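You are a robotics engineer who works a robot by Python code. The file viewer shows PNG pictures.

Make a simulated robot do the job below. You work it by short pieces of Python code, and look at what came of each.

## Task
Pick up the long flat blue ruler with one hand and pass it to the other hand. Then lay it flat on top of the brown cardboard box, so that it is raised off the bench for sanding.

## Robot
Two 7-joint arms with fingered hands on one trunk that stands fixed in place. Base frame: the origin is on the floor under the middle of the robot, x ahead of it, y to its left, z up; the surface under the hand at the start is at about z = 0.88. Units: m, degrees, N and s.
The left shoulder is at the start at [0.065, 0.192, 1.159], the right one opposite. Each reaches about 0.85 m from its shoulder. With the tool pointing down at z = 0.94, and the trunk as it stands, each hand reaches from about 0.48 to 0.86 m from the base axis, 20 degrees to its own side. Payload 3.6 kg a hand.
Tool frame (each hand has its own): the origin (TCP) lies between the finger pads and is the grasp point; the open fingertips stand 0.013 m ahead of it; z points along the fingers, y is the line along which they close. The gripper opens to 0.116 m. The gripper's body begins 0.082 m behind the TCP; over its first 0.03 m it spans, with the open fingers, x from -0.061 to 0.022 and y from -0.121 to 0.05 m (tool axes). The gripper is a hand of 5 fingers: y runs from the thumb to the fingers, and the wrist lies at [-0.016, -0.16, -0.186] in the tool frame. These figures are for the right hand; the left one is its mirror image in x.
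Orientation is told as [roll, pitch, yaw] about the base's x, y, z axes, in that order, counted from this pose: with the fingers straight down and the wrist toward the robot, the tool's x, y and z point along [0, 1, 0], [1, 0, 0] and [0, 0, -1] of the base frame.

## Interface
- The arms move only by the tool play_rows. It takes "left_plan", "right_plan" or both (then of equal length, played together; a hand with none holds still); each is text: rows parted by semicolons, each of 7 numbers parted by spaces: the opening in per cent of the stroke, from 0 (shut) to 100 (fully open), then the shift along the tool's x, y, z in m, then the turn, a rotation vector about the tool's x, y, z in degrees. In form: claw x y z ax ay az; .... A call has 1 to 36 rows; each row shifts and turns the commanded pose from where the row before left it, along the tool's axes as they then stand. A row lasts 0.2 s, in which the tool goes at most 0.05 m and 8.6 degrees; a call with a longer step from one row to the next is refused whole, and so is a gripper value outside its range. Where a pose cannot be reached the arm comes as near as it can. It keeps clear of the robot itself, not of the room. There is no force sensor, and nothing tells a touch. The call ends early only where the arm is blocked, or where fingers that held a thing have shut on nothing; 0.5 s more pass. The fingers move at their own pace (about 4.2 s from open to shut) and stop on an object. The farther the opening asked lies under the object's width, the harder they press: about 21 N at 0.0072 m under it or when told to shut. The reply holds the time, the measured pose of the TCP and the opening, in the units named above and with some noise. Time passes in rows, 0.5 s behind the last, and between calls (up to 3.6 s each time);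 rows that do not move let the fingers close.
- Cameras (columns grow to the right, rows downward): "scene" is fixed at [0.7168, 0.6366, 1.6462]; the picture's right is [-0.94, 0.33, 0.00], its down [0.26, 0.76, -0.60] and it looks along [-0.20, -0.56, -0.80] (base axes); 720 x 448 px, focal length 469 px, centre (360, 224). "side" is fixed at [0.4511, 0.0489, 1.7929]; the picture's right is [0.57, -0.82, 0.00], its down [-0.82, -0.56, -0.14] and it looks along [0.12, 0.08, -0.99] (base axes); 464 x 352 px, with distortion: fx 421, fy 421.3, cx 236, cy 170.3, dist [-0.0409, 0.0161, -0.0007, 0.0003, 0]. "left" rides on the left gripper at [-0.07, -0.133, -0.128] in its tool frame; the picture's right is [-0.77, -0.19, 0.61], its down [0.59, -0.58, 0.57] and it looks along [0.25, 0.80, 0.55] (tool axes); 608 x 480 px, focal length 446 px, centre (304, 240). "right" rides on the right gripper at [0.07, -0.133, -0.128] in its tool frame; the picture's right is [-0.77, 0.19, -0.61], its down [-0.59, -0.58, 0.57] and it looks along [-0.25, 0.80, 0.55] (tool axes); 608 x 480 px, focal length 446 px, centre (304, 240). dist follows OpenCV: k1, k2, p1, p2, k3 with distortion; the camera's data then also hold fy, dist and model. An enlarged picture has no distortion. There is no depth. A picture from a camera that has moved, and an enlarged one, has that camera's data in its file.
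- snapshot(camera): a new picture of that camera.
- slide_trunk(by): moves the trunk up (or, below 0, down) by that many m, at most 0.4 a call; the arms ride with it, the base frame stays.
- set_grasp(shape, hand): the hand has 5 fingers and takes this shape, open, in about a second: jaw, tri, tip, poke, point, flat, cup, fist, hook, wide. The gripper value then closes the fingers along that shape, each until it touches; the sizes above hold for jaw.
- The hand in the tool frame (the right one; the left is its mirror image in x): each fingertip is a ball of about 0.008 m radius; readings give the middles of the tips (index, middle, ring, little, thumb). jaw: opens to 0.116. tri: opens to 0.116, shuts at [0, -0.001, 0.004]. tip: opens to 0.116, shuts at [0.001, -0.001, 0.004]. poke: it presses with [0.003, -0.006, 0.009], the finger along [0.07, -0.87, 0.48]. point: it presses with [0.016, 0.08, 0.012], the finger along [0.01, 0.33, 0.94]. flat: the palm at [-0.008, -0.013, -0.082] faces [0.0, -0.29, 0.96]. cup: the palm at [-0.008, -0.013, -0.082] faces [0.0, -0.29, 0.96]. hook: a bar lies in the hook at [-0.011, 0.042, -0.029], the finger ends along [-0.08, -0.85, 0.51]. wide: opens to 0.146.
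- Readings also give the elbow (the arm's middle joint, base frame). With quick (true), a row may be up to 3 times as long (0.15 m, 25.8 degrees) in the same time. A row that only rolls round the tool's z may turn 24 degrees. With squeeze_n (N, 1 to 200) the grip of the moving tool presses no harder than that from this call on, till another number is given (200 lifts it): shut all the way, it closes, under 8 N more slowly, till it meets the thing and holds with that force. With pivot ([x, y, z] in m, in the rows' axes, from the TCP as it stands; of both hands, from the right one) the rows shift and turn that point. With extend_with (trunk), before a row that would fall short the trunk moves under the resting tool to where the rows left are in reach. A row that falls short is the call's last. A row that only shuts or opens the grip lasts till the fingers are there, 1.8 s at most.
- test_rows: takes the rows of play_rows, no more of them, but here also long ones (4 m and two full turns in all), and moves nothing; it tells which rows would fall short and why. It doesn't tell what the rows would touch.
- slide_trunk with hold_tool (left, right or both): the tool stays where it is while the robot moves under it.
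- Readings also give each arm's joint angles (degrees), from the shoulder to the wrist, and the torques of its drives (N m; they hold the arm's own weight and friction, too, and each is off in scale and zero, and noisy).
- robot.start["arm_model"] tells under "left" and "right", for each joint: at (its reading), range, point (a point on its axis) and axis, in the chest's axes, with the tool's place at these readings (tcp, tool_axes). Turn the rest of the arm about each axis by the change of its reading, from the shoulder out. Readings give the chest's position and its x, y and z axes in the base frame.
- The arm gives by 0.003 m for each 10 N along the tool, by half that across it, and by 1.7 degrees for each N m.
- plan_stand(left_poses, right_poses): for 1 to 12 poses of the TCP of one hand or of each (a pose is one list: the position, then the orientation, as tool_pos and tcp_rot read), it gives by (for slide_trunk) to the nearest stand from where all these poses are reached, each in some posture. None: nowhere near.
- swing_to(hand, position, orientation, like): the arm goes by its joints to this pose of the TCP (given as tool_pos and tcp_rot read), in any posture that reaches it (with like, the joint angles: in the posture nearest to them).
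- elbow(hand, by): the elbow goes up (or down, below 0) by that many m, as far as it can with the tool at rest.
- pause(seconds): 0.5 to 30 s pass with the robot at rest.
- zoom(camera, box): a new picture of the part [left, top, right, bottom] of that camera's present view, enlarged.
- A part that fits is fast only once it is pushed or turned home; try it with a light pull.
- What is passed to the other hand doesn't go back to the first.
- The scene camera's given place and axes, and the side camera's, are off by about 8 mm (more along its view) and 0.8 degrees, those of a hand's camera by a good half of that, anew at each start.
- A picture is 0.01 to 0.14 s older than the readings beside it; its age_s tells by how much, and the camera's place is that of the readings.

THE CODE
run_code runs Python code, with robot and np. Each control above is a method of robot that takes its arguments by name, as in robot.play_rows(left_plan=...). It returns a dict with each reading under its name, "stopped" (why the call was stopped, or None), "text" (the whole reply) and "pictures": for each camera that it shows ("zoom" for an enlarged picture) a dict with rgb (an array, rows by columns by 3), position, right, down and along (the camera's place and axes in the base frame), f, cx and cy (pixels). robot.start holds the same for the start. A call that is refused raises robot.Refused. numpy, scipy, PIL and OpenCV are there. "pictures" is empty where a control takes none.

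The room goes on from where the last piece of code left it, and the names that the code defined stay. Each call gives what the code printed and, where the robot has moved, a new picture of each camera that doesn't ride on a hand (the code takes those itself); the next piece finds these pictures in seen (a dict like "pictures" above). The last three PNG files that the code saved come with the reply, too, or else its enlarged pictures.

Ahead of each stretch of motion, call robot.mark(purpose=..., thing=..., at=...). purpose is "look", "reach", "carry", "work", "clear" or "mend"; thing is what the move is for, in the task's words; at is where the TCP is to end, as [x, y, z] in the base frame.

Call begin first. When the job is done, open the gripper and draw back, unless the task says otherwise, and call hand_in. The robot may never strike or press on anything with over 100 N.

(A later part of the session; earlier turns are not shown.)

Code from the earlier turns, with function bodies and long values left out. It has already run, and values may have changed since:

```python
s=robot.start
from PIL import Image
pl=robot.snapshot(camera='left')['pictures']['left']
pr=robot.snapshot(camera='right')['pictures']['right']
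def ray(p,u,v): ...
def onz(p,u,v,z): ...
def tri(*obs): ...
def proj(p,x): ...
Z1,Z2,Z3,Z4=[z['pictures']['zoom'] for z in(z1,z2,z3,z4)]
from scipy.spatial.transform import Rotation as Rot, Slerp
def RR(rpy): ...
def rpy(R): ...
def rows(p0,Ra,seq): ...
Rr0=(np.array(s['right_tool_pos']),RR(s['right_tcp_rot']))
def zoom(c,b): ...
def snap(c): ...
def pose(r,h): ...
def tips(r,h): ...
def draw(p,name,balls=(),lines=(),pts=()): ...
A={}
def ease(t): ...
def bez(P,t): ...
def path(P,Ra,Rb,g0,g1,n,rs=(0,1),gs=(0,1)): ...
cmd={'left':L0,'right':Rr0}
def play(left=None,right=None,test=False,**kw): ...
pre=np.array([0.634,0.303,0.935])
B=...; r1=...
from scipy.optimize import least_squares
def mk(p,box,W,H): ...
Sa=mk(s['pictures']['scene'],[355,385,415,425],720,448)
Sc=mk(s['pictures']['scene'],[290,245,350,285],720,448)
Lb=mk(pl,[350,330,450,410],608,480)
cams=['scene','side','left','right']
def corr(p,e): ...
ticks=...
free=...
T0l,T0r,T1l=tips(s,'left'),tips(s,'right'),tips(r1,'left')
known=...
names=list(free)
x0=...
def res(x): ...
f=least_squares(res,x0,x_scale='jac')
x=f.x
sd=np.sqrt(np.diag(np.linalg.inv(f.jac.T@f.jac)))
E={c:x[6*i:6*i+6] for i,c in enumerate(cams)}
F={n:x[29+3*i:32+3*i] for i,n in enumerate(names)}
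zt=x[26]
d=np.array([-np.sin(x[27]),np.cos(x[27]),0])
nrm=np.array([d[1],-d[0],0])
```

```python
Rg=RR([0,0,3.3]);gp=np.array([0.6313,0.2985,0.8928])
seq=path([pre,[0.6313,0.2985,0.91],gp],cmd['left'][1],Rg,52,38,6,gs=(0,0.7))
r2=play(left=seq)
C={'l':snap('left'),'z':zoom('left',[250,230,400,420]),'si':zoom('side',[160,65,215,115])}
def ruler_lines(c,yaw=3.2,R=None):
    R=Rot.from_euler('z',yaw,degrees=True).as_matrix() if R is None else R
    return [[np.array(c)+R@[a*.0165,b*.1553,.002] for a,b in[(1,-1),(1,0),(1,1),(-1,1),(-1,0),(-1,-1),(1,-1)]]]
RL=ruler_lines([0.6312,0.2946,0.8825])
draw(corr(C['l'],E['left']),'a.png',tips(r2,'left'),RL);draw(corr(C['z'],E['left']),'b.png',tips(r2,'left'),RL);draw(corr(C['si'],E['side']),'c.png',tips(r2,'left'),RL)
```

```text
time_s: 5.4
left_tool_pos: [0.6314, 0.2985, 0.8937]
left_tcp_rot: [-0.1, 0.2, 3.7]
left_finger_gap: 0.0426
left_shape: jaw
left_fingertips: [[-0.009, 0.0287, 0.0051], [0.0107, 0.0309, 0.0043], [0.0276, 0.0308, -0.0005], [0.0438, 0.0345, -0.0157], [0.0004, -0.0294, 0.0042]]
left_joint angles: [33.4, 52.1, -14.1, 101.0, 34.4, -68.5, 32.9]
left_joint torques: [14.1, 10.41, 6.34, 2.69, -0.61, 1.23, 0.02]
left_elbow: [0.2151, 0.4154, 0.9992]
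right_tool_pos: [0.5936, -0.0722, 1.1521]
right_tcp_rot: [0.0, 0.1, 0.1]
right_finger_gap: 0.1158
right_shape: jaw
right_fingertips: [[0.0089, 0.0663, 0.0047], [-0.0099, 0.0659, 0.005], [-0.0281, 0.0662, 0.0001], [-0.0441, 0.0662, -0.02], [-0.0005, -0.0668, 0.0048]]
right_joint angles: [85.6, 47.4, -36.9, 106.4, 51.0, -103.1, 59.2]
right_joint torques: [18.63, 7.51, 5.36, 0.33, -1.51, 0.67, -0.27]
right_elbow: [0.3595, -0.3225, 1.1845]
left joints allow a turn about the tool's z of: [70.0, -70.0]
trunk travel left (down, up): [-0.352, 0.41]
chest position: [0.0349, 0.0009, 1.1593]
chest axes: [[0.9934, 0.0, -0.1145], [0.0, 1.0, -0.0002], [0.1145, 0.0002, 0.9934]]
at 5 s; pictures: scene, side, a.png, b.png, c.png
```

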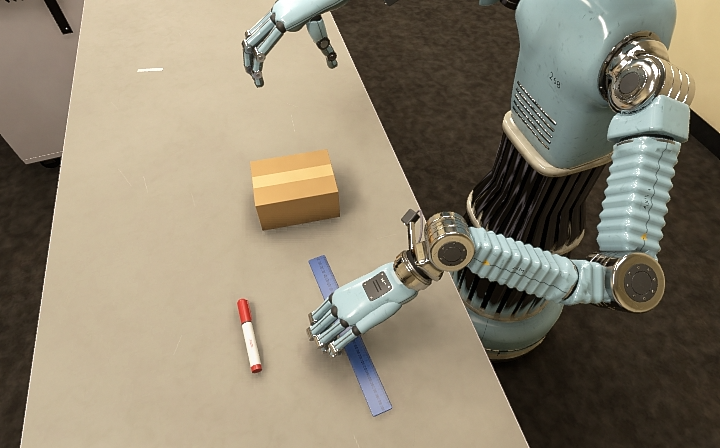

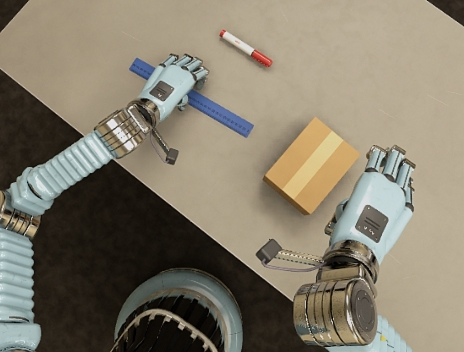

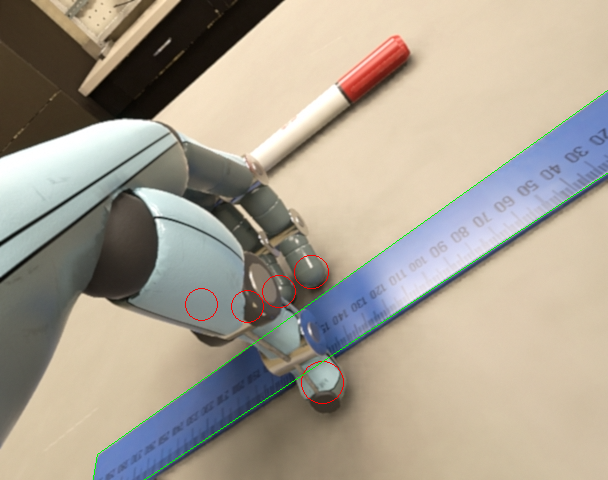

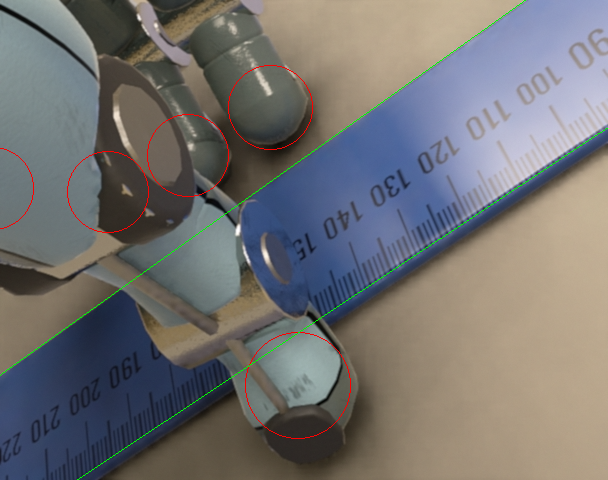

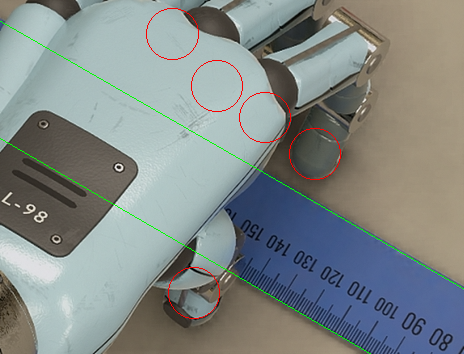

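```python
gp=np.array([0.6313,0.2985,0.8910])
r3=play(left=[(34,gp,Rg)])
C['z2']=zoom('left',[250,230,400,420]);draw(corr(C['z2'],E['left']),'b.png',tips(r3,'left'),RL);print(tips(r3,'left'))
```

```text
time_s: 6.1
left_tool_pos: [0.63, 0.2984, 0.8931]
left_tcp_rot: [-0.1, 0.1, 3.6]
left_finger_gap: 0.0304
left_shape: jaw
left_fingertips: [[-0.0088, 0.0252, 0.0039], [0.0102, 0.0268, 0.0038], [0.0273, 0.0283, -0.0012], [0.0449, 0.0308, -0.0171], [0.0001, -0.0219, 0.0055]]
left_joint angles: [33.4, 52.0, -14.2, 100.9, 34.3, -68.3, 32.8]
left_joint torques: [12.7, 9.24, 5.62, 2.41, -0.43, 0.85, 0.0]
left_elbow: [0.2151, 0.4154, 0.9992]
right_tool_pos: [0.5936, -0.0725, 1.152]
right_tcp_rot: [0.0, 0.1, 0.1]
right_finger_gap: 0.1158
right_shape: jaw
right_fingertips: [[0.0089, 0.0663, 0.0047], [-0.0099, 0.0659, 0.005], [-0.0281, 0.0662, 0.0001], [-0.0441, 0.0662, -0.02], [-0.0005, -0.0668, 0.0048]]
right_joint angles: [85.6, 47.4, -36.9, 106.4, 51.0, -103.1, 59.2]
right_joint torques: [18.35, 7.51, 5.09, 0.5, -1.5, 0.73, -0.38]
right_elbow: [0.3595, -0.3225, 1.1845]
left joints allow a turn about the tool's z of: [70.0, -70.0]
trunk travel left (down, up): [-0.352, 0.41]
chest position: [0.0349, 0.0008, 1.1594]
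chest axes: [[0.9934, -0.0001, -0.1145], [0.0, 1.0, -0.0001], [0.1145, 0.0001, 0.9934]]
[[0.6557 0.2912 0.8892]
 [0.6561 0.3103 0.8892]
 [0.6565 0.3274 0.8942]
 [0.6579 0.3452 0.9101]
 [0.6081 0.2971 0.8876]]
at 6 s; pictures: scene, side, b.png
```

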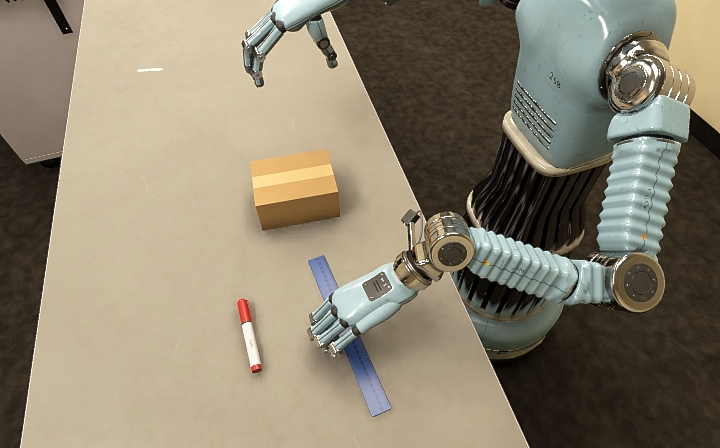

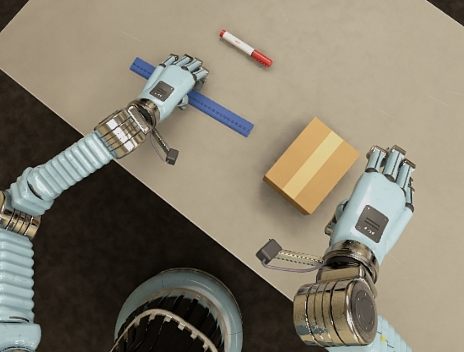

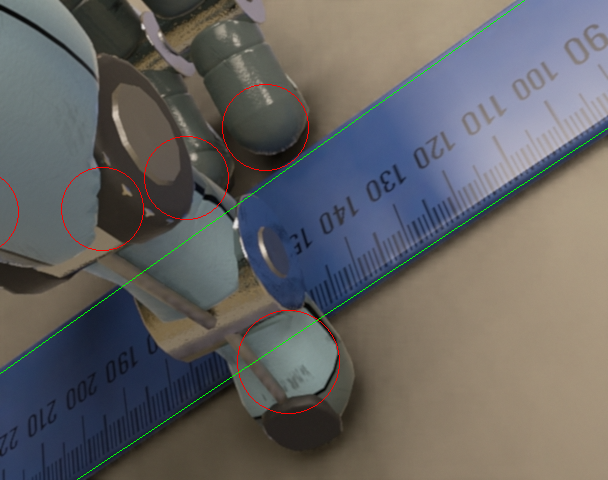

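```python
r4=play(left=[(0,gp,Rg)])
C['z3']=zoom('left',[250,230,400,420]);draw(corr(C['z3'],E['left']),'b.png',tips(r4,'left'),RL);print(tips(r4,'left'))
C['l3']=snap('left');draw(corr(C['l3'],E['left']),'a.png',tips(r4,'left'),RL)
C['si3']=zoom('side',[160,65,215,115]);draw(corr(C['si3'],E['side']),'c.png',tips(r4,'left'),RL)
```

```text
time_s: 7.6
left_tool_pos: [0.6309, 0.2992, 0.8943]
left_tcp_rot: [-0.1, 0.2, 3.6]
left_finger_gap: 0.0151
left_shape: jaw
left_fingertips: [[-0.0089, 0.0194, 0.0044], [0.01, 0.0199, 0.0044], [0.0282, 0.0163, -0.0012], [0.0446, 0.0179, -0.0175], [-0.0001, -0.0158, 0.0051]]
left_joint angles: [33.6, 52.0, -14.2, 100.8, 34.4, -68.4, 32.8]
left_joint torques: [12.69, 9.51, 4.89, 1.46, -0.26, 0.58, -0.06]
left_elbow: [0.2165, 0.4152, 1.0008]
right_tool_pos: [0.5934, -0.0725, 1.1521]
right_tcp_rot: [0.0, 0.1, 0.1]
right_finger_gap: 0.1158
right_shape: jaw
right_fingertips: [[0.0089, 0.0663, 0.0047], [-0.0099, 0.0659, 0.005], [-0.0281, 0.0662, 0.0001], [-0.0441, 0.0662, -0.02], [-0.0005, -0.0668, 0.0048]]
right_joint angles: [85.6, 47.4, -36.9, 106.4, 51.0, -103.1, 59.2]
right_joint torques: [18.69, 7.08, 5.47, 0.33, -1.51, 0.65, -0.31]
right_elbow: [0.3595, -0.3225, 1.1845]
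left joints allow a turn about the tool's z of: [70.0, -70.0]
trunk travel left (down, up): [-0.352, 0.41]
chest position: [0.0347, 0.0007, 1.1594]
chest axes: [[0.9934, 0.0, -0.1143], [0.0, 1.0, 0.0], [0.1143, 0.0, 0.9934]]
[[0.6508 0.2915 0.8898]
 [0.6501 0.3104 0.8898]
 [0.6454 0.3284 0.8954]
 [0.646  0.3449 0.9117]
 [0.6151 0.2981 0.8893]]
at 8 s; pictures: scene, side, b.png, a.png, c.png
```

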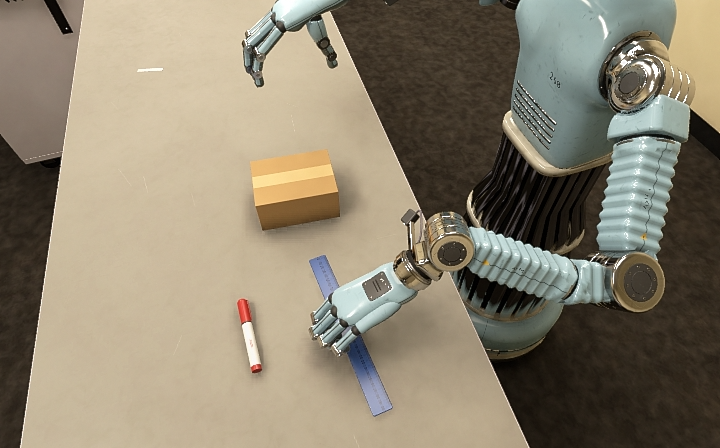

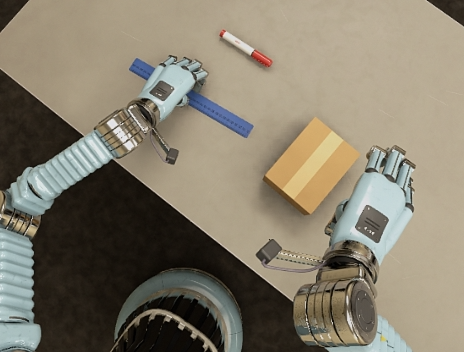

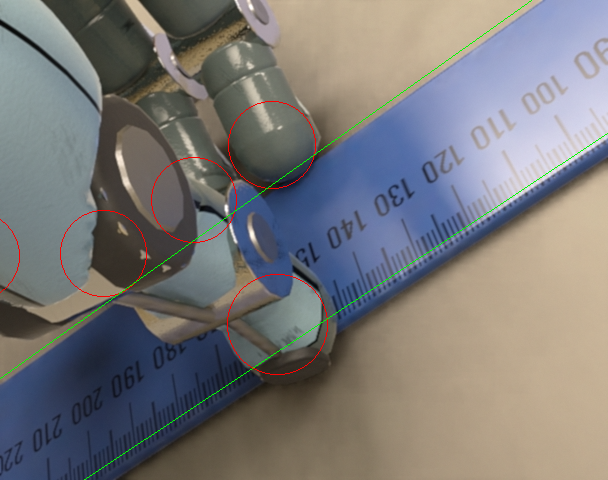

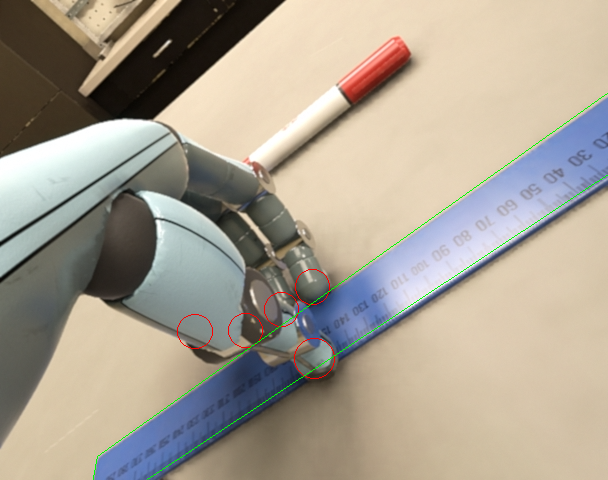

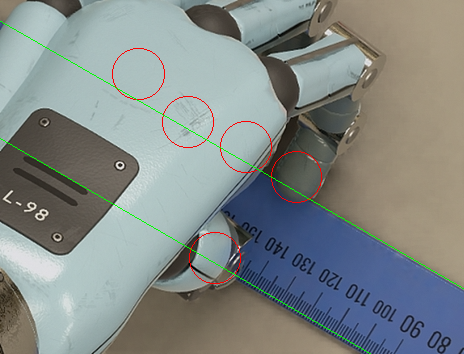

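```python
r5=robot.pause(seconds=0.5);print(r5['text']);print(tips(r5,'left'))
C['z4']=zoom('left',[270,310,370,390]);draw(corr(C['z4'],E['left']),'a.png',tips(r5,'left')[[0,4]])
C['z5']=zoom('left',[265,245,365,325]);draw(corr(C['z5'],E['left']),'b.png',tips(r5,'left')[[0,4]])
C['sc']=zoom('scene',[305,315,385,365]);draw(corr(C['sc'],E['scene']),'c.png',tips(r5,'left'),RL)
```

```text
time_s: 8.1
left_tool_pos: [0.6311, 0.2991, 0.8943]
left_tcp_rot: [-0.1, 0.1, 3.6]
left_finger_gap: 0.0224
left_shape: jaw
left_fingertips: [[-0.0084, 0.018, 0.0041], [0.0101, 0.0194, 0.0044], [0.0282, 0.0163, -0.0012], [0.0446, 0.0179, -0.0175], [0.0, -0.0157, 0.0043]]
left_joint angles: [33.6, 52.0, -14.2, 100.8, 34.4, -68.5, 32.8]
left_joint torques: [12.26, 8.97, 4.88, 1.79, -0.37, 0.54, -0.06]
left_elbow: [0.2165, 0.4152, 1.0008]
right_tool_pos: [0.5934, -0.0726, 1.1521]
right_tcp_rot: [0.0, 0.1, 0.1]
right_finger_gap: 0.1158
right_shape: jaw
right_fingertips: [[0.0089, 0.0663, 0.0047], [-0.0099, 0.0659, 0.005], [-0.0281, 0.0662, 0.0001], [-0.0441, 0.0662, -0.02], [-0.0005, -0.0668, 0.0048]]
right_joint angles: [85.6, 47.4, -36.9, 106.4, 51.0, -103.1, 59.2]
right_joint torques: [18.16, 7.36, 5.3, 0.75, -1.44, 0.71, -0.32]
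right_elbow: [0.3595, -0.3225, 1.1845]
trunk travel left (down, up): [-0.352, 0.41]
chest position: [0.0347, 0.0007, 1.1593]
chest axes: [[0.9934, -0.0001, -0.1143], [0.0002, 1.0, 0.0], [0.1143, -0.0001, 0.9934]]
[[0.6496 0.2918 0.8902]
 [0.6498 0.3104 0.8898]
 [0.6456 0.3283 0.8954]
 [0.6462 0.3448 0.9117]
 [0.6154 0.2981 0.89  ]]
at 8 s; pictures: scene, side, a.png, b.png, c.png
```

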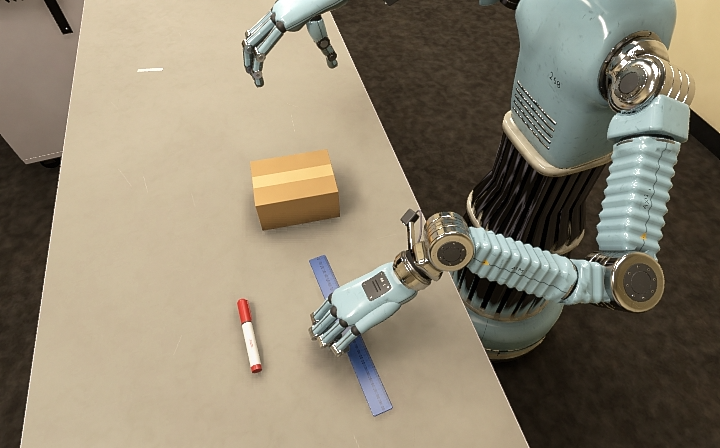

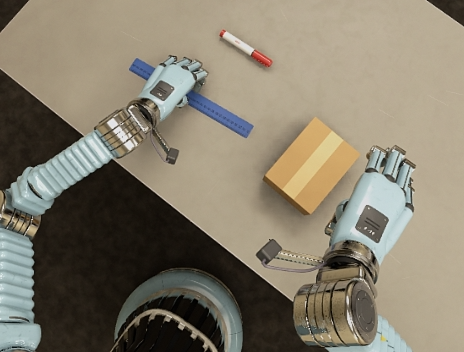

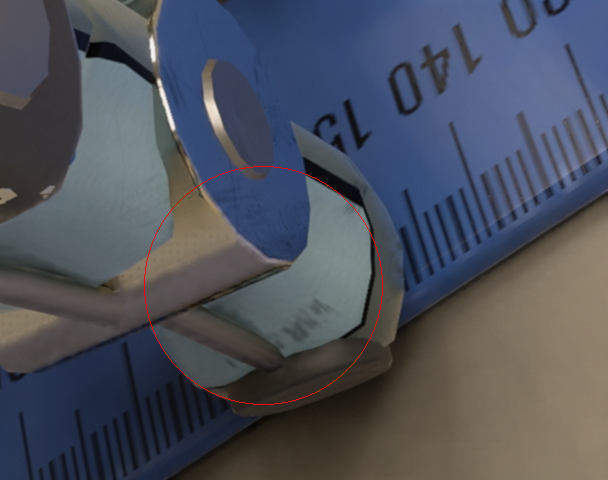

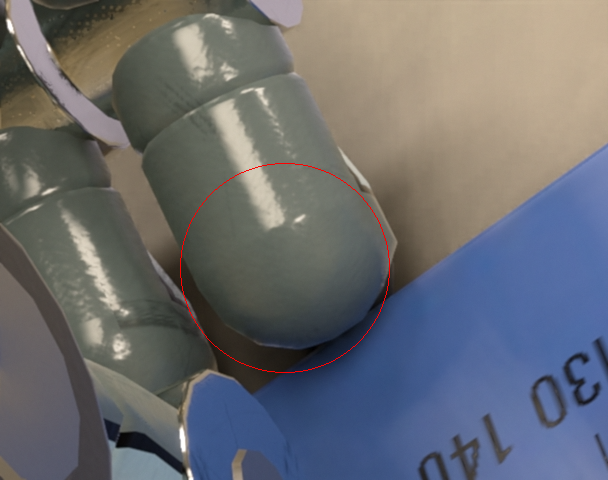

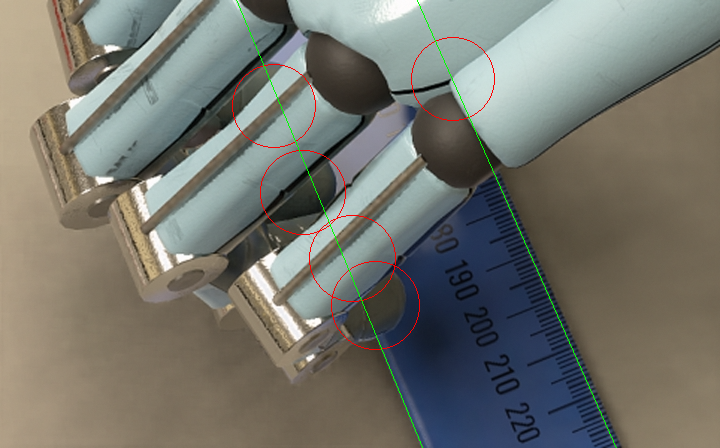

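```python
robot.mark(purpose='carry',thing='long flat blue ruler',at=[0.61,0.05,1.03])
up=gp+[0,0,0.04]
r6=play(left=path([gp,up],Rg,Rg,0,0,6))
D={'l':snap('left'),'z':zoom('left',[250,230,400,420]),'sc':zoom('scene',[280,230,440,430])}
draw(corr(D['l'],E['left']),'a.png',tips(r6,'left'),RL);draw(corr(D['z'],E['left']),'b.png');draw(corr(D['sc'],E['scene']),'c.png',(),RL)
```

```text
time_s: 9.8
left_tool_pos: [0.6308, 0.3, 0.9319]
left_tcp_rot: [-0.1, 0.1, 3.6]
left_finger_gap: 0.0128
left_shape: jaw
left_fingertips: [[-0.0082, 0.0171, 0.0037], [0.0084, 0.0219, 0.0046], [0.0282, 0.0163, -0.0012], [0.0446, 0.0179, -0.0175], [0.0009, -0.0142, 0.0037]]
left_joint angles: [36.6, 54.0, -12.6, 102.4, 37.6, -72.9, 32.6]
left_joint torques: [14.45, 10.58, 6.66, 2.52, -0.53, 1.27, -0.01]
left_elbow: [0.2236, 0.4221, 1.0153]
right_tool_pos: [0.5938, -0.0724, 1.152]
right_tcp_rot: [0.0, 0.1, 0.1]
right_finger_gap: 0.1158
right_shape: jaw
right_fingertips: [[0.0089, 0.0663, 0.0047], [-0.0099, 0.0659, 0.005], [-0.0281, 0.0662, 0.0001], [-0.0441, 0.0662, -0.02], [-0.0005, -0.0668, 0.0048]]
right_joint angles: [85.6, 47.4, -36.9, 106.4, 51.0, -103.1, 59.2]
right_joint torques: [18.36, 7.54, 5.31, 0.28, -1.5, 0.7, -0.36]
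right_elbow: [0.3595, -0.3225, 1.1845]
left joints allow a turn about the tool's z of: [70.0, -60.0]
trunk travel left (down, up): [-0.352, 0.41]
chest position: [0.0351, 0.0009, 1.1593]
chest axes: [[0.9934, 0.0, -0.1147], [0.0, 1.0, -0.0001], [0.1147, 0.0001, 0.9934]]
at 10 s; pictures: scene, side, a.png, b.png, c.png
```

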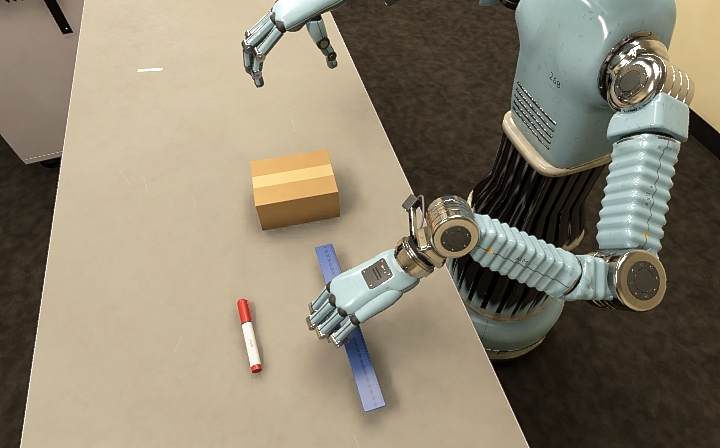

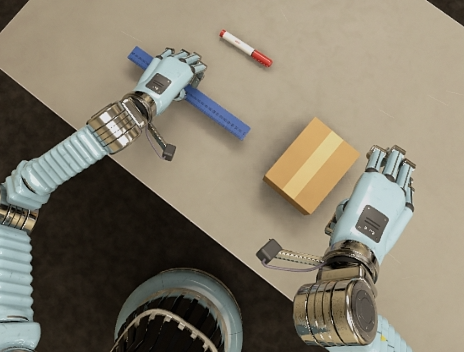

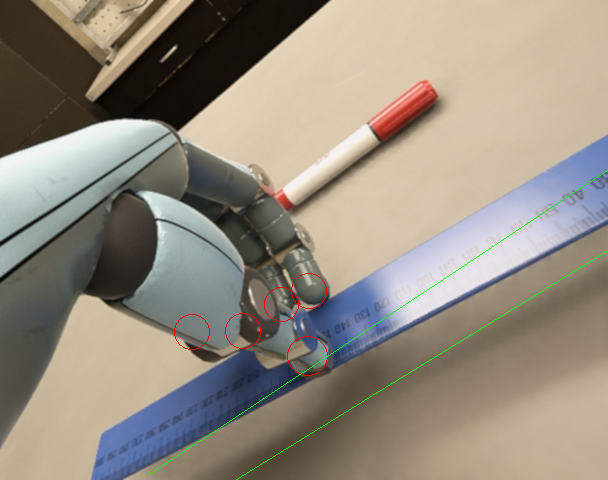

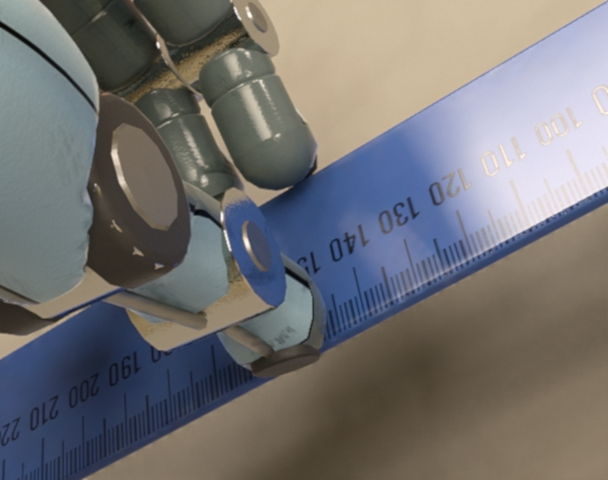

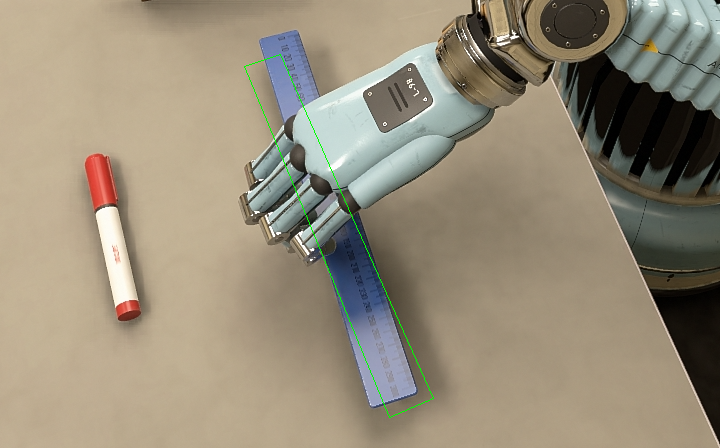

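```python
from scipy.ndimage import map_coordinates,gaussian_filter,gaussian_filter1d
HW,HL,HT=.0165,.1553,.0015
def edgepts(p,c,R,srange,win,ends=(-1,1)):
    im=p['rgb'].astype(float);bl=gaussian_filter((im[...,2]-im[...,1])/(im.sum(2)+30),0.8);out=[]
    S=[(np.array([a*HW,t,0]),np.array([a,0,0.]),np.array([0,1.,0])) for a in(-1,1) for lo,hi in srange for t in np.arange(lo,hi,.006)]
    S+=[(np.array([t,b*HL,0]),np.array([0,b,0.]),np.array([1.,0,0])) for b in ends for t in np.linspace(-.011,.011,7)]
    for X,n,t in S:
        if (c+R@X-p['position'])@p['along']<.03: continue
        u=proj(p,c+R@X);tt=proj(p,c+R@(X+.001*t))-u;tt/=np.linalg.norm(tt);nn=np.array([-tt[1],tt[0]])
        if nn@(proj(p,c+R@(X+.001*n))-u)<0: nn=-nn
        X=max([X+[0,0,HT*.7],X-[0,0,HT*.7]],key=lambda Y:proj(p,c+R@Y)@nn);u=proj(p,c+R@X)
        sc=p['f']/((c+R@X-p['position'])@p['along']);k=np.arange(-win*sc,win*sc,.25);P=u+k[:,None]*nn
        if P.min()<1 or P[:,0].max()>im.shape[1]-2 or P[:,1].max()>im.shape[0]-2: continue
        v=map_coordinates(bl,[P[:,1],P[:,0]],order=1);g=np.gradient(gaussian_filter1d(v,2));i=np.argmin(g)
        if i<8 or i>len(k)-9 or v[max(i-14,0)]<.03 or v[min(i+14,len(k)-1)]>.0: continue
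        out.append((p,X,nn,P[i],sc))
    return out
def fit_ruler(views,c,R,wins=(.018,.008,.004)):
    c=np.array(c,float)
    for win in wins:
        O=[o for p,sr,en in views for o in edgepts(p,c,R,sr,win,en)]
        def rs(x):
            Q=R@Rot.from_rotvec(x[3:]).as_matrix()
            return np.r_[[(proj(p,c+x[:3]+Q@X)-u)@nn/sc/.0005 for p,X,nn,u,sc in O],x[4]/.1]
        f=least_squares(rs,np.zeros(6),loss='soft_l1',x_scale=[.001]*3+[.01]*3);c=c+f.x[:3];R=R@Rot.from_rotvec(f.x[3:]).as_matrix()
    print('n',[sum(o[0] is v[0] for o in O) for v in views],'rms mm',np.sqrt(np.mean(f.fun**2))*.5,'c',c,'rpy',Rot.from_matrix(R).as_euler('xyz',degrees=True))
    return c,R,O
D['si']=zoom('side',[115,30,275,160])
sr=[(-.15,-.05),(.07,.15)]
V=[(corr(D['sc'],E['scene']),[(-.15,-.1),(.07,.15)],(-1,1)),(corr(D['si'],E['side']),[(-.15,-.05),(.11,.15)],(-1,1)),(corr(D['l'],E['left']),[(-.12,-.03),(.05,.15)],(1,))]
c6,R6,O=fit_ruler(V,[.631,.2955,.922],Rot.from_euler('z',-2,degrees=True).as_matrix())
for v,n in zip(V,'abc'): draw(v[0],n+'.png',(),ruler_lines(c6,R=R6),[o[3] for o in O if o[0] is v[0]])
p,R=pose(r6,'left');print('in tool',R.T@(c6-p),R.T@R6)
```

```text
n [60, 62, 63] rms mm 0.39835856202569164 c [0.6301 0.2957 0.9186] rpy [ 0.6229 -0.1671 -2.372 ]
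in tool [-0.0042 -0.0009  0.0133] [[-0.104   0.9945 -0.0123]
 [ 0.9946  0.104  -0.0058]
 [-0.0045 -0.0128 -0.9999]]
at 10 s; pictures: a.png, b.png, c.png
```

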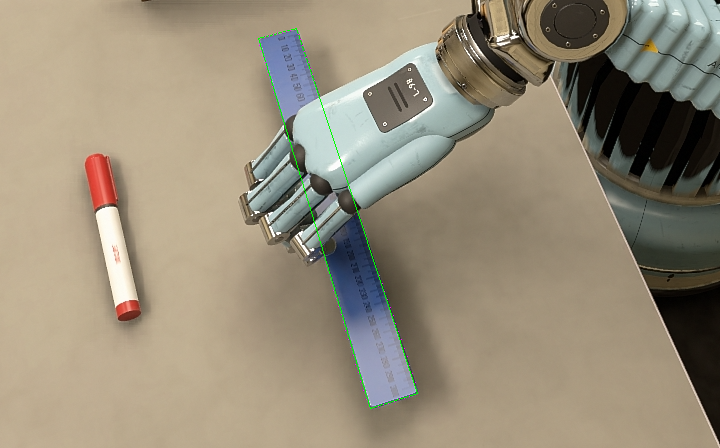

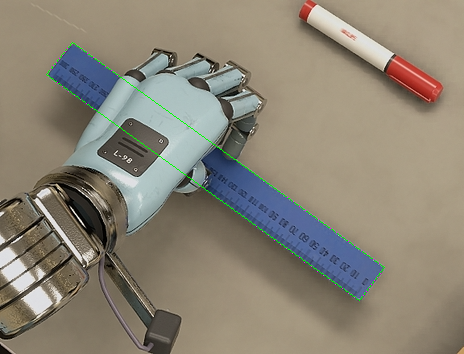

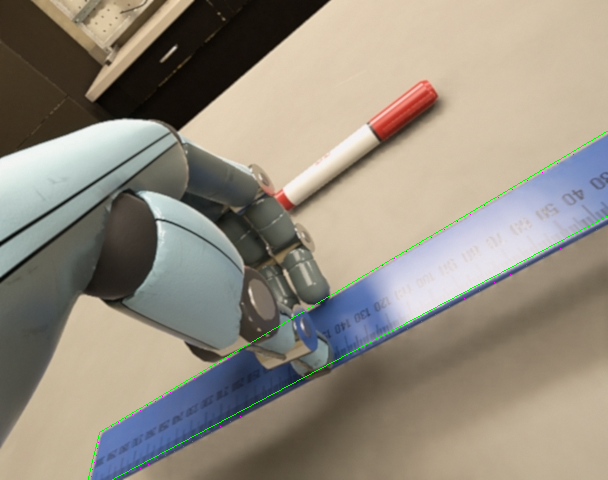

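```python
def Rz(a): return Rot.from_euler('z',a,degrees=True).as_matrix()
def cloud(h,p,R,ymax=0.075):
    m=1 if h=='right' else -1
    P=[[m*x,y,z] for x in np.linspace(-.061,.024,7) for y in np.linspace(-.091,ymax,10) for z in np.linspace(-.132,.012,9)]
    P+=[[m*x,y,z] for x in (.03,.05,.07,.09) for y in(-.16,-.145,-.125) for z in(-.155,-.135,-.115)]
    P+=[[m*x,y,z] for x in (-.06,-.016,.03) for y in(-.2,-.16,-.12) for z in(-.23,-.186,-.14)]
    return p+np.array(P)@R.T
from scipy.spatial import cKDTree
def clear(Ls,Rs): return np.array([cKDTree(cloud('left',*a[1:])).query(cloud('right',*b[1:]))[0].min() for a,b in zip(Ls,Rs)])
HLp=np.array([0.615,0.02,1.025]);HLR=RR([0,0,-90.5])
p,R=pose(r6,'left');c_t=R.T@(c6-p);R_t=R.T@R6
cH=HLp+HLR@c_t;RH=HLR@R_t;gR=cH+RH@[0,-.105,0];print(cH,gR)
n=20
Ls=path([up,[0.628,0.29,1.025],[0.615,0.12,1.025],HLp],Rg,HLR,0,0,n)
PRp=gR+[0,0,0.05];PRR=RR([0,0,83.5])
Rs=path([Rr0[0],[0.50,-0.04,1.13],[0.505,0.025,1.10],PRp],Rr0[1],PRR,100,55,n,gs=(0,.8))
print(clear(Ls,Rs));print(play(Ls,Rs,test=True))
for a in Ls[::2]: print(a[1],a[1]+a[2]@(c_t+R_t@[0,-HL,0]))
```

```text
[0.6108 0.021  1.0117] [0.5064 0.0328 1.0104]
[0.256  0.2572 0.2576 0.2591 0.2602 0.2488 0.2183 0.1853 0.1519 0.1218
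 0.0875 0.0472 0.0234 0.0103 0.0023 0.009  0.0095 0.0114 0.0157 0.0178]
every row is in reach
left fingertips at the last pose, as now bent (base frame): [[0.607, 0.004, 1.022], [0.624, 0.0, 1.022], [0.642, 0.005, 1.027], [0.659, 0.003, 1.043], [0.616, 0.035, 1.022]]
right fingertips at the last pose, as now bent (base frame): [[0.506, 0.099, 1.055], [0.525, 0.097, 1.055], [0.542, 0.095, 1.06], [0.558, 0.093, 1.08], [0.499, -0.034, 1.056]]
[0.6312 0.2983 0.9327] [0.6217 0.139  0.9175]
[0.6307 0.2957 0.9455] [0.6086 0.1376 0.9303]
[0.6293 0.2851 0.9665] [0.5838 0.1321 0.9513]
[0.6269 0.2601 0.9889] [0.5509 0.1198 0.9736]
[0.6237 0.2189 1.0068] [0.516  0.1011 0.9916]
[0.6202 0.1665 1.0179] [0.4863 0.0798 1.0027]
[0.6174 0.1128 1.0231] [0.4665 0.061  1.0078]
[0.6158 0.0677 1.0247] [0.4574 0.048  1.0094]
[0.6151 0.0369 1.025 ] [0.4556 0.0412 1.0097]
[0.615  0.0219 1.025 ] [0.4563 0.0387 1.0097]
at 10 s; pictures: scene, side
```

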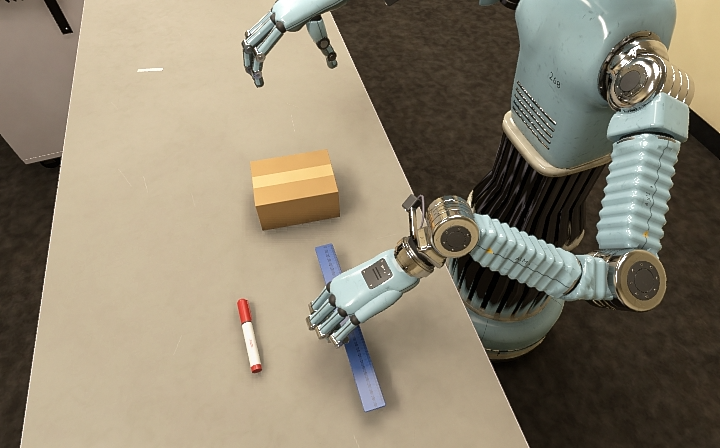

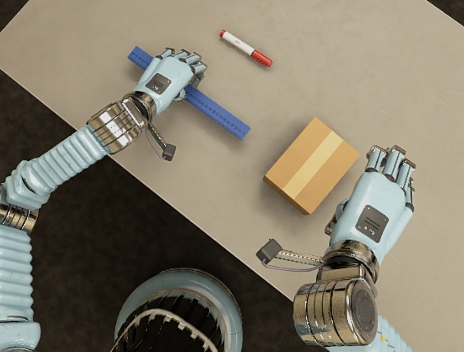

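```python
PRp=gR+[-0.006,0,0.04]
Rs=path([Rr0[0],[0.49,-0.07,1.13],[0.475,0.0,1.10],PRp],Rr0[1],PRR,100,55,n,rs=(0,.82),gs=(0,.8))
cl=clear(Ls,Rs);print(cl);t=play(Ls,Rs,test=True);print(t[:120])
if cl.min()>.018 and t.startswith('every'):
    robot.mark(purpose='carry',thing='long flat blue ruler',at=[float(v) for v in HLp])
    r7=play(Ls,Rs)
    G={'l':snap('left'),'r':snap('right')}
    p,R=pose(r7,'left');RL7=ruler_lines(p+R@c_t,R=R@R_t)
    bb=np.vstack([tips(r7,'left'),tips(r7,'right')])
    draw(corr(G['l'],E['left']),'a.png',bb,RL7);draw(corr(G['r'],E['right']),'b.png',bb,RL7)
```

```text
[0.2569 0.2605 0.2655 0.2699 0.2685 0.2585 0.2326 0.2054 0.1783 0.1444
 0.1004 0.0673 0.0462 0.0311 0.0269 0.0228 0.022  0.0222 0.024  0.0245]
every row is in reach
left fingertips at the last pose, as now bent (base frame): [[0.607, 0.004, 1.022], [0.624, 0.0, 1
time_s: 12.5
left_tool_pos: [0.6205, 0.1661, 1.0186]
left_tcp_rot: [0.1, 0.2, -51.2]
left_finger_gap: 0.0
left_shape: jaw
left_fingertips: [[-0.0079, 0.0031, 0.004], [0.0104, 0.0045, 0.0045], [0.0269, 0.0058, -0.0009], [0.0438, 0.0086, -0.0161], [0.001, -0.003, 0.0014]]
left_joint angles: [55.6, 51.2, -14.9, 86.9, 81.8, -77.1, -21.8]
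left_joint torques: [17.3, 9.07, 6.39, 1.9, 0.52, 1.35, 0.06]
left_elbow: [0.2988, 0.3866, 1.0651]
right_tool_pos: [0.4941, -0.02, 1.1038]
right_tcp_rot: [-0.3, -0.2, 63.5]
right_finger_gap: 0.0767
right_shape: jaw
right_fingertips: [[0.0082, 0.0454, 0.0037], [-0.0101, 0.0464, 0.0038], [-0.027, 0.0466, -0.0008], [-0.044, 0.05, -0.0162], [0.0005, -0.0473, 0.0055]]
right_joint angles: [66.9, 50.6, -21.9, 112.4, 86.5, -80.6, 3.4]
right_joint torques: [16.31, 8.12, 5.54, 1.05, -0.25, 1.34, -0.24]
right_elbow: [0.3231, -0.365, 1.1072]
left joints allow a turn about the tool's z of: [40.0, -100.0]
right joints allow a turn about the tool's z of: [160.0, -70.0]
trunk travel left (down, up): [-0.351, 0.411]
chest position: [0.0348, 0.0009, 1.1593]
chest axes: [[0.9934, -0.0001, -0.1144], [0.0, 1.0, -0.0002], [0.1144, 0.0002, 0.9934]]
stopped in row 12 (left hand): the held thing left the tool; the commanded pose is now the measured one
at 12 s; pictures: scene, side, a.png, b.png
```

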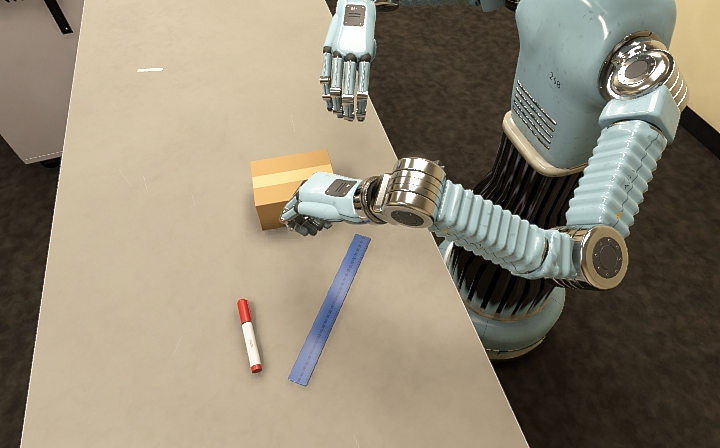

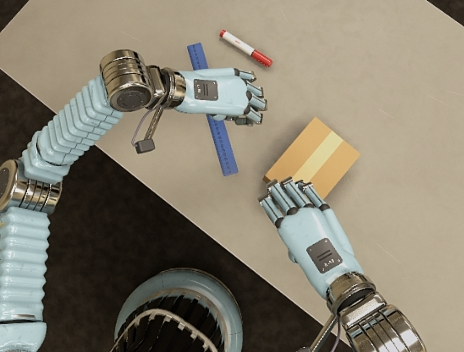

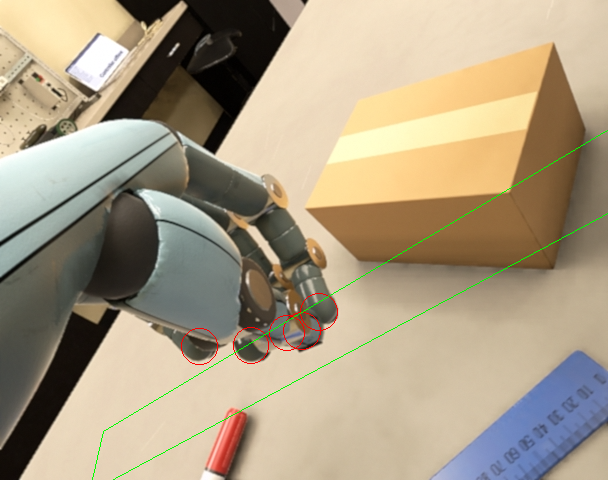

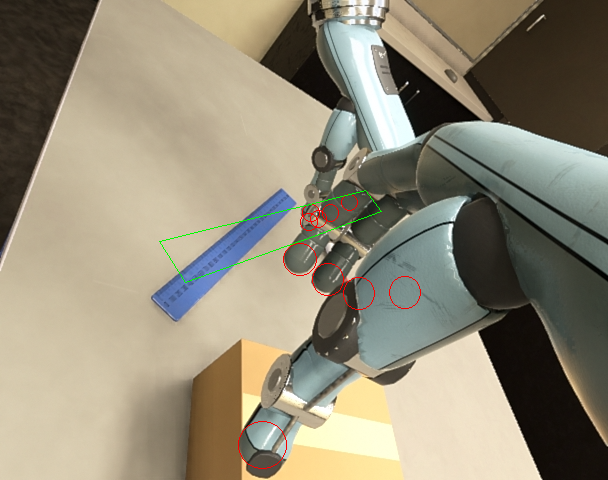

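```python
cmd['left']=pose(r7,'left');cmd['right']=pose(r7,'right')
G['sc']=zoom('scene',[270,220,400,400]);G['si']=zoom('side',[150,30,280,185])
cs=lambda k,c,S=None:corr((S or G)[k],E[c])
a=onz(corr(seen['scene'],E['scene']),363,236,.883);b=onz(corr(seen['scene'],E['scene']),298,383,.883);print(a,b)
yw=np.degrees(np.arctan2(-(b-a)[0],(b-a)[1]))
V=[(cs('sc','scene'),[(-.15,.15)],(-1,1)),(cs('si','side'),[(-.15,-.02),(.1,.15)],(-1,1)),(cs('r','right'),[(-.15,.15)],(-1,1)),(cs('l','left'),[(-.15,-.06)],(-1,))]
c7,R7,O=fit_ruler(V,(a+b)/2,Rz(yw))
for v,n in zip(V,'abc'): draw(v[0],n+'.png',(),ruler_lines(c7,R=R7),[o[3] for o in O if o[0] is v[0]])
def bench_edge(p,ys,x0=.43,w=.05,z=.8805):
    g=gaussian_filter(p['rgb'].astype(float).mean(2),.7);o=[]
    for y in ys:
        xs=np.arange(x0-w,x0+w,.0002);P=np.array([proj(p,[x,y,z]) for x in xs])
        ok=(P.min(1)>1)&(P[:,0]<g.shape[1]-2)&(P[:,1]<g.shape[0]-2)
        if ok.sum()<50: continue
        v=map_coordinates(g,[P[ok,1],P[ok,0]],order=1);d=np.gradient(gaussian_filter1d(v,3));o.append((round(y,2),round(float(xs[ok][np.argmax(d)]),4),round(float(d.max()),1)))
    return np.array(o).T
G['e1']=zoom('scene',[360,120,540,448]);G['e2']=zoom('side',[50,100,300,310])
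print(bench_edge(cs('e1','scene'),np.arange(-.1,.55,.05)));print(bench_edge(cs('e2','side'),np.arange(-.05,.5,.05)));print(bench_edge(cs('r','right'),np.arange(.1,.8,.05)))
print(onz(cs('l','left'),511,192,.9604),onz(cs('l','left'),305,209,.9604),onz(cs('l','left'),553,42,.9604),onz(cs('l','left'),554,269,.8808),onz(cs('r','right'),241,339,.9604))
```

```text
[0.5384 0.1222 0.883 ] [0.7357 0.3613 0.883 ]
n [114, 74, 79, 24] rms mm 0.6733344689171317 c [0.6375 0.2421 0.8849] rpy [  0.3361   0.0956 -40.0701]
[[-0.1    -0.05    0.      0.05    0.1     0.15    0.2     0.25    0.3
   0.35    0.4     0.45    0.5   ]
 [ 0.3894  0.3934  0.4366  0.4     0.4648  0.4092  0.381   0.3946  0.4164
   0.4198  0.4228  0.4262  0.4296]
 [ 7.9     2.7     5.9     6.      2.9     4.1     6.3     4.6     5.6
   4.9     8.4    10.8    10.7   ]]
[[-0.05    0.      0.05    0.1     0.15    0.2     0.25    0.3     0.35
   0.4     0.45  ]
 [ 0.3926  0.396   0.3994  0.4028  0.4062  0.4096  0.4132  0.4164  0.4198
   0.4234  0.3906]
 [10.8    11.7    11.7    11.2    10.9    10.9    10.8    11.3    10.9
   9.6     2.6   ]]
[[ 0.1     0.15    0.2     0.25    0.3     0.35    0.4     0.45    0.5
   0.55    0.6     0.65  ]
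 [ 0.4274  0.404   0.4064  0.4094  0.4128  0.4156  0.4188  0.4218  0.4244
   0.4278  0.4306  0.4754]
 [ 0.1    10.     10.3    11.1    10.9    10.2     9.9     8.7     7.9
   8.8     8.9     0.1   ]]
[0.565  0.0602 0.9604] [0.7232 0.0422 0.9604] [ 0.5525 -0.0582  0.9604] [0.5662 0.0592 0.8808] [0.5657 0.0588 0.9604]
at 12 s; pictures: a.png, b.png, c.png
```

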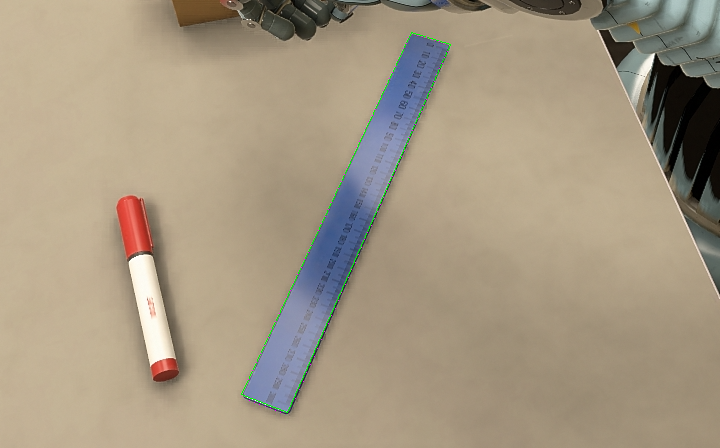

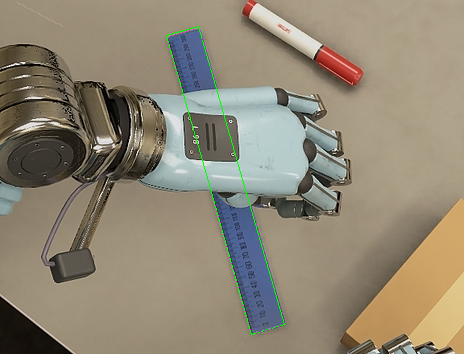

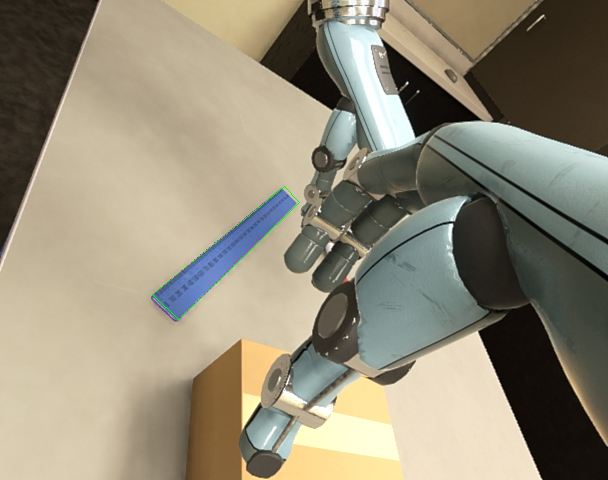

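```python
c7,R7,O=fit_ruler([V[0],V[1],V[3]],c7,R7,wins=(.005,.003))
yw7=Rot.from_matrix(R7).as_euler('xyz',degrees=True)[2]
g2=c7+Rz(yw7)@[0,-.072,0];g2[2]=.8912;Rg2=RR([0,0,yw7])
p0,Ra=cmd['left']
seq=path([p0,g2+[0,0,.09],g2+[0,0,.03],g2],Ra,Rg2,0,42,13,rs=(0,.7),gs=(0,.6))
eP=np.array([.364,.185,.893]);eR=RR([0,0,-94])
t=play(seq+[(0,eP,eR),(0,eP-[0,0,.012],eR),(0,eP+[.03,0,.1],eR)],test=True);print(g2,t[:200])
if t.startswith('every'):
    robot.mark(purpose='mend',thing='long flat blue ruler',at=[float(v) for v in g2])
    r8=play(seq);print(tips(r8,'left'))
    RL=ruler_lines(c7,R=R7)
    H={'l':snap('left'),'z':zoom('left',[250,230,400,420])}
    draw(cs('l','left',H),'a.png',tips(r8,'left'),RL);draw(cs('z','left',H),'b.png',tips(r8,'left'),RL)
```

```text
n [114, 74, 25] rms mm 0.35793911017587554 c [0.6379 0.2417 0.8833] rpy [  0.0089  -1.9912 -40.0919]
[0.5915 0.1866 0.8912] every row is in reach
left fingertips at the last pose, as now bent (base frame): [[0.386, 0.181, 0.989], [0.404, 0.179, 0.989], [0.421, 0.178, 0.994], [0.437, 0.174, 1.009], [0.395, 0.188, 0.992]]
time_s: 15.4
left_tool_pos: [0.59, 0.186, 0.8943]
left_tcp_rot: [0.2, -0.1, -40.3]
left_finger_gap: 0.0488
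left_shape: jaw
left_fingertips: [[-0.0088, 0.0324, 0.0054], [0.0094, 0.032, 0.0041], [0.0274, 0.0334, 0.0002], [0.0441, 0.0362, -0.0175], [0.0002, -0.0327, 0.005]]
left_joint angles: [35.0, 50.8, -14.9, 99.1, 68.5, -62.4, -13.0]
left_joint torques: [12.99, 8.42, 5.62, 2.06, 0.24, 1.04, -0.02]
left_elbow: [0.2234, 0.4104, 0.9995]
right_tool_pos: [0.4942, -0.0204, 1.1037]
right_tcp_rot: [-0.3, -0.2, 63.2]
right_finger_gap: 0.0764
right_shape: jaw
right_fingertips: [[0.008, 0.0464, 0.0038], [-0.0101, 0.0464, 0.0038], [-0.027, 0.0466, -0.0008], [-0.044, 0.05, -0.0162], [0.0005, -0.0473, 0.0055]]
right_joint angles: [66.9, 50.6, -21.9, 112.4, 86.4, -80.6, 3.5]
right_joint torques: [16.15, 7.63, 5.34, 0.6, -0.12, 1.24, -0.35]
right_elbow: [0.3231, -0.365, 1.1072]
left joints allow a turn about the tool's z of: [60.0, -90.0]
trunk travel left (down, up): [-0.351, 0.411]
chest position: [0.0348, 0.0008, 1.1594]
chest axes: [[0.9934, 0.0, -0.1144], [0.0, 1.0, -0.0001], [0.1144, 0.0001, 0.9934]]
[[0.609  0.1583 0.8889]
 [0.6205 0.1725 0.8903]
 [0.6332 0.1853 0.8943]
 [0.6461 0.1962 0.912 ]
 [0.5652 0.2073 0.8892]]
at 15 s; pictures: scene, side, a.png, b.png
```

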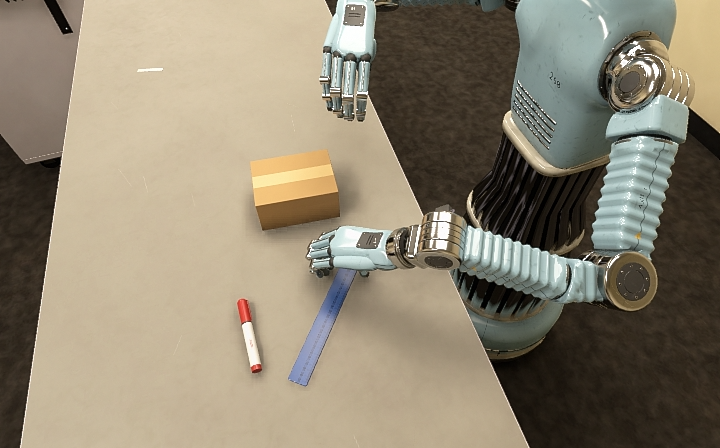

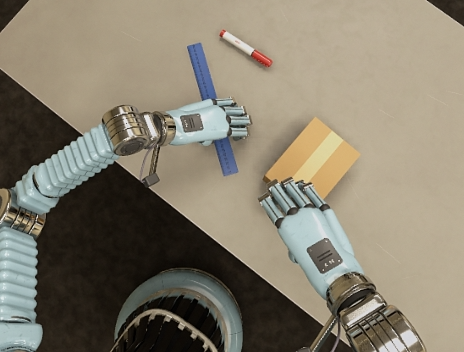

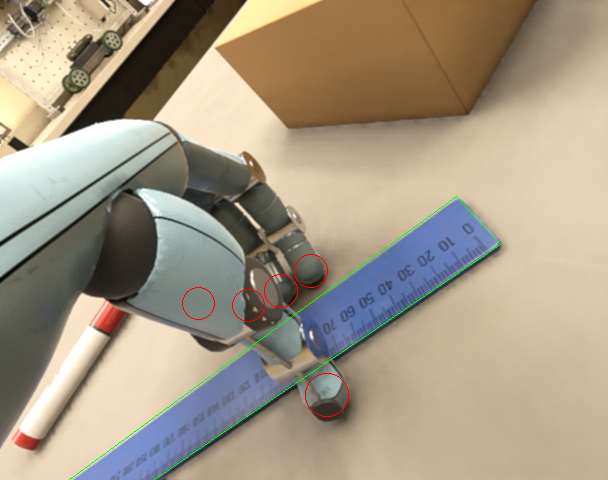

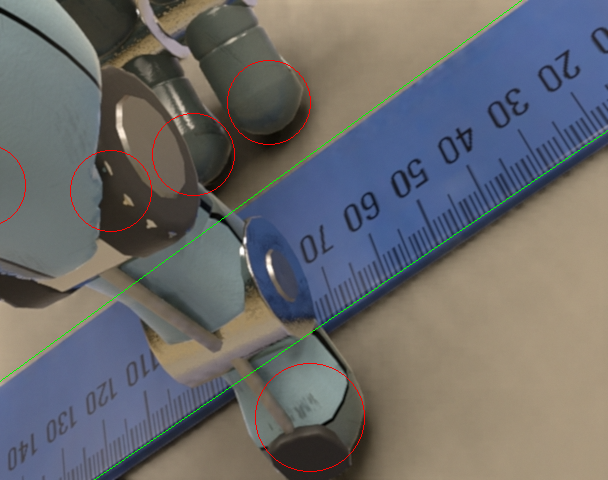

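```python
r9=play([(0,g2,Rg2)],squeeze_n=9);print(tips(r9,'left'))
H={'l':snap('left'),'z':zoom('left',[250,230,400,420])}
draw(cs('l','left',H),'a.png',tips(r9,'left'),RL);draw(cs('z','left',H),'b.png',tips(r9,'left'),RL)
```

```text
time_s: 17.1
left_tool_pos: [0.5909, 0.1873, 0.8946]
left_tcp_rot: [0.2, 0.1, -40.2]
left_finger_gap: 0.015
left_shape: jaw
left_fingertips: [[-0.0093, 0.0215, 0.0054], [0.0097, 0.0222, 0.0036], [0.0272, 0.0152, 0.0001], [0.0436, 0.0193, -0.0165], [0.0, -0.0174, 0.0049]]
left_joint angles: [35.1, 50.9, -14.9, 99.1, 68.4, -62.7, -12.7]
left_joint torques: [12.69, 8.79, 4.59, 1.7, 0.12, 0.72, -0.01]
left_elbow: [0.222, 0.4109, 0.9991]
right_tool_pos: [0.4938, -0.0202, 1.1038]
right_tcp_rot: [-0.4, -0.2, 63.3]
right_finger_gap: 0.0764
right_shape: jaw
right_fingertips: [[0.008, 0.0464, 0.0038], [-0.0101, 0.0464, 0.0038], [-0.027, 0.0466, -0.0008], [-0.044, 0.05, -0.0162], [0.0005, -0.0473, 0.0055]]
right_joint angles: [66.9, 50.6, -21.9, 112.4, 86.4, -80.6, 3.5]
right_joint torques: [16.28, 7.67, 5.9, 0.34, -0.2, 1.31, -0.37]
right_elbow: [0.3231, -0.365, 1.1072]
left joints allow a turn about the tool's z of: [60.0, -90.0]
trunk travel left (down, up): [-0.351, 0.411]
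chest position: [0.0345, 0.0007, 1.1594]
chest axes: [[0.9935, 0.0003, -0.1141], [-0.0004, 1.0, 0.0], [0.1141, 0.0, 0.9935]]
[[0.6013 0.1663 0.8891]
 [0.6141 0.1804 0.891 ]
 [0.6201 0.1983 0.8946]
 [0.6338 0.2081 0.9112]
 [0.5776 0.1985 0.8897]]
at 17 s; pictures: scene, side, a.png, b.png
```

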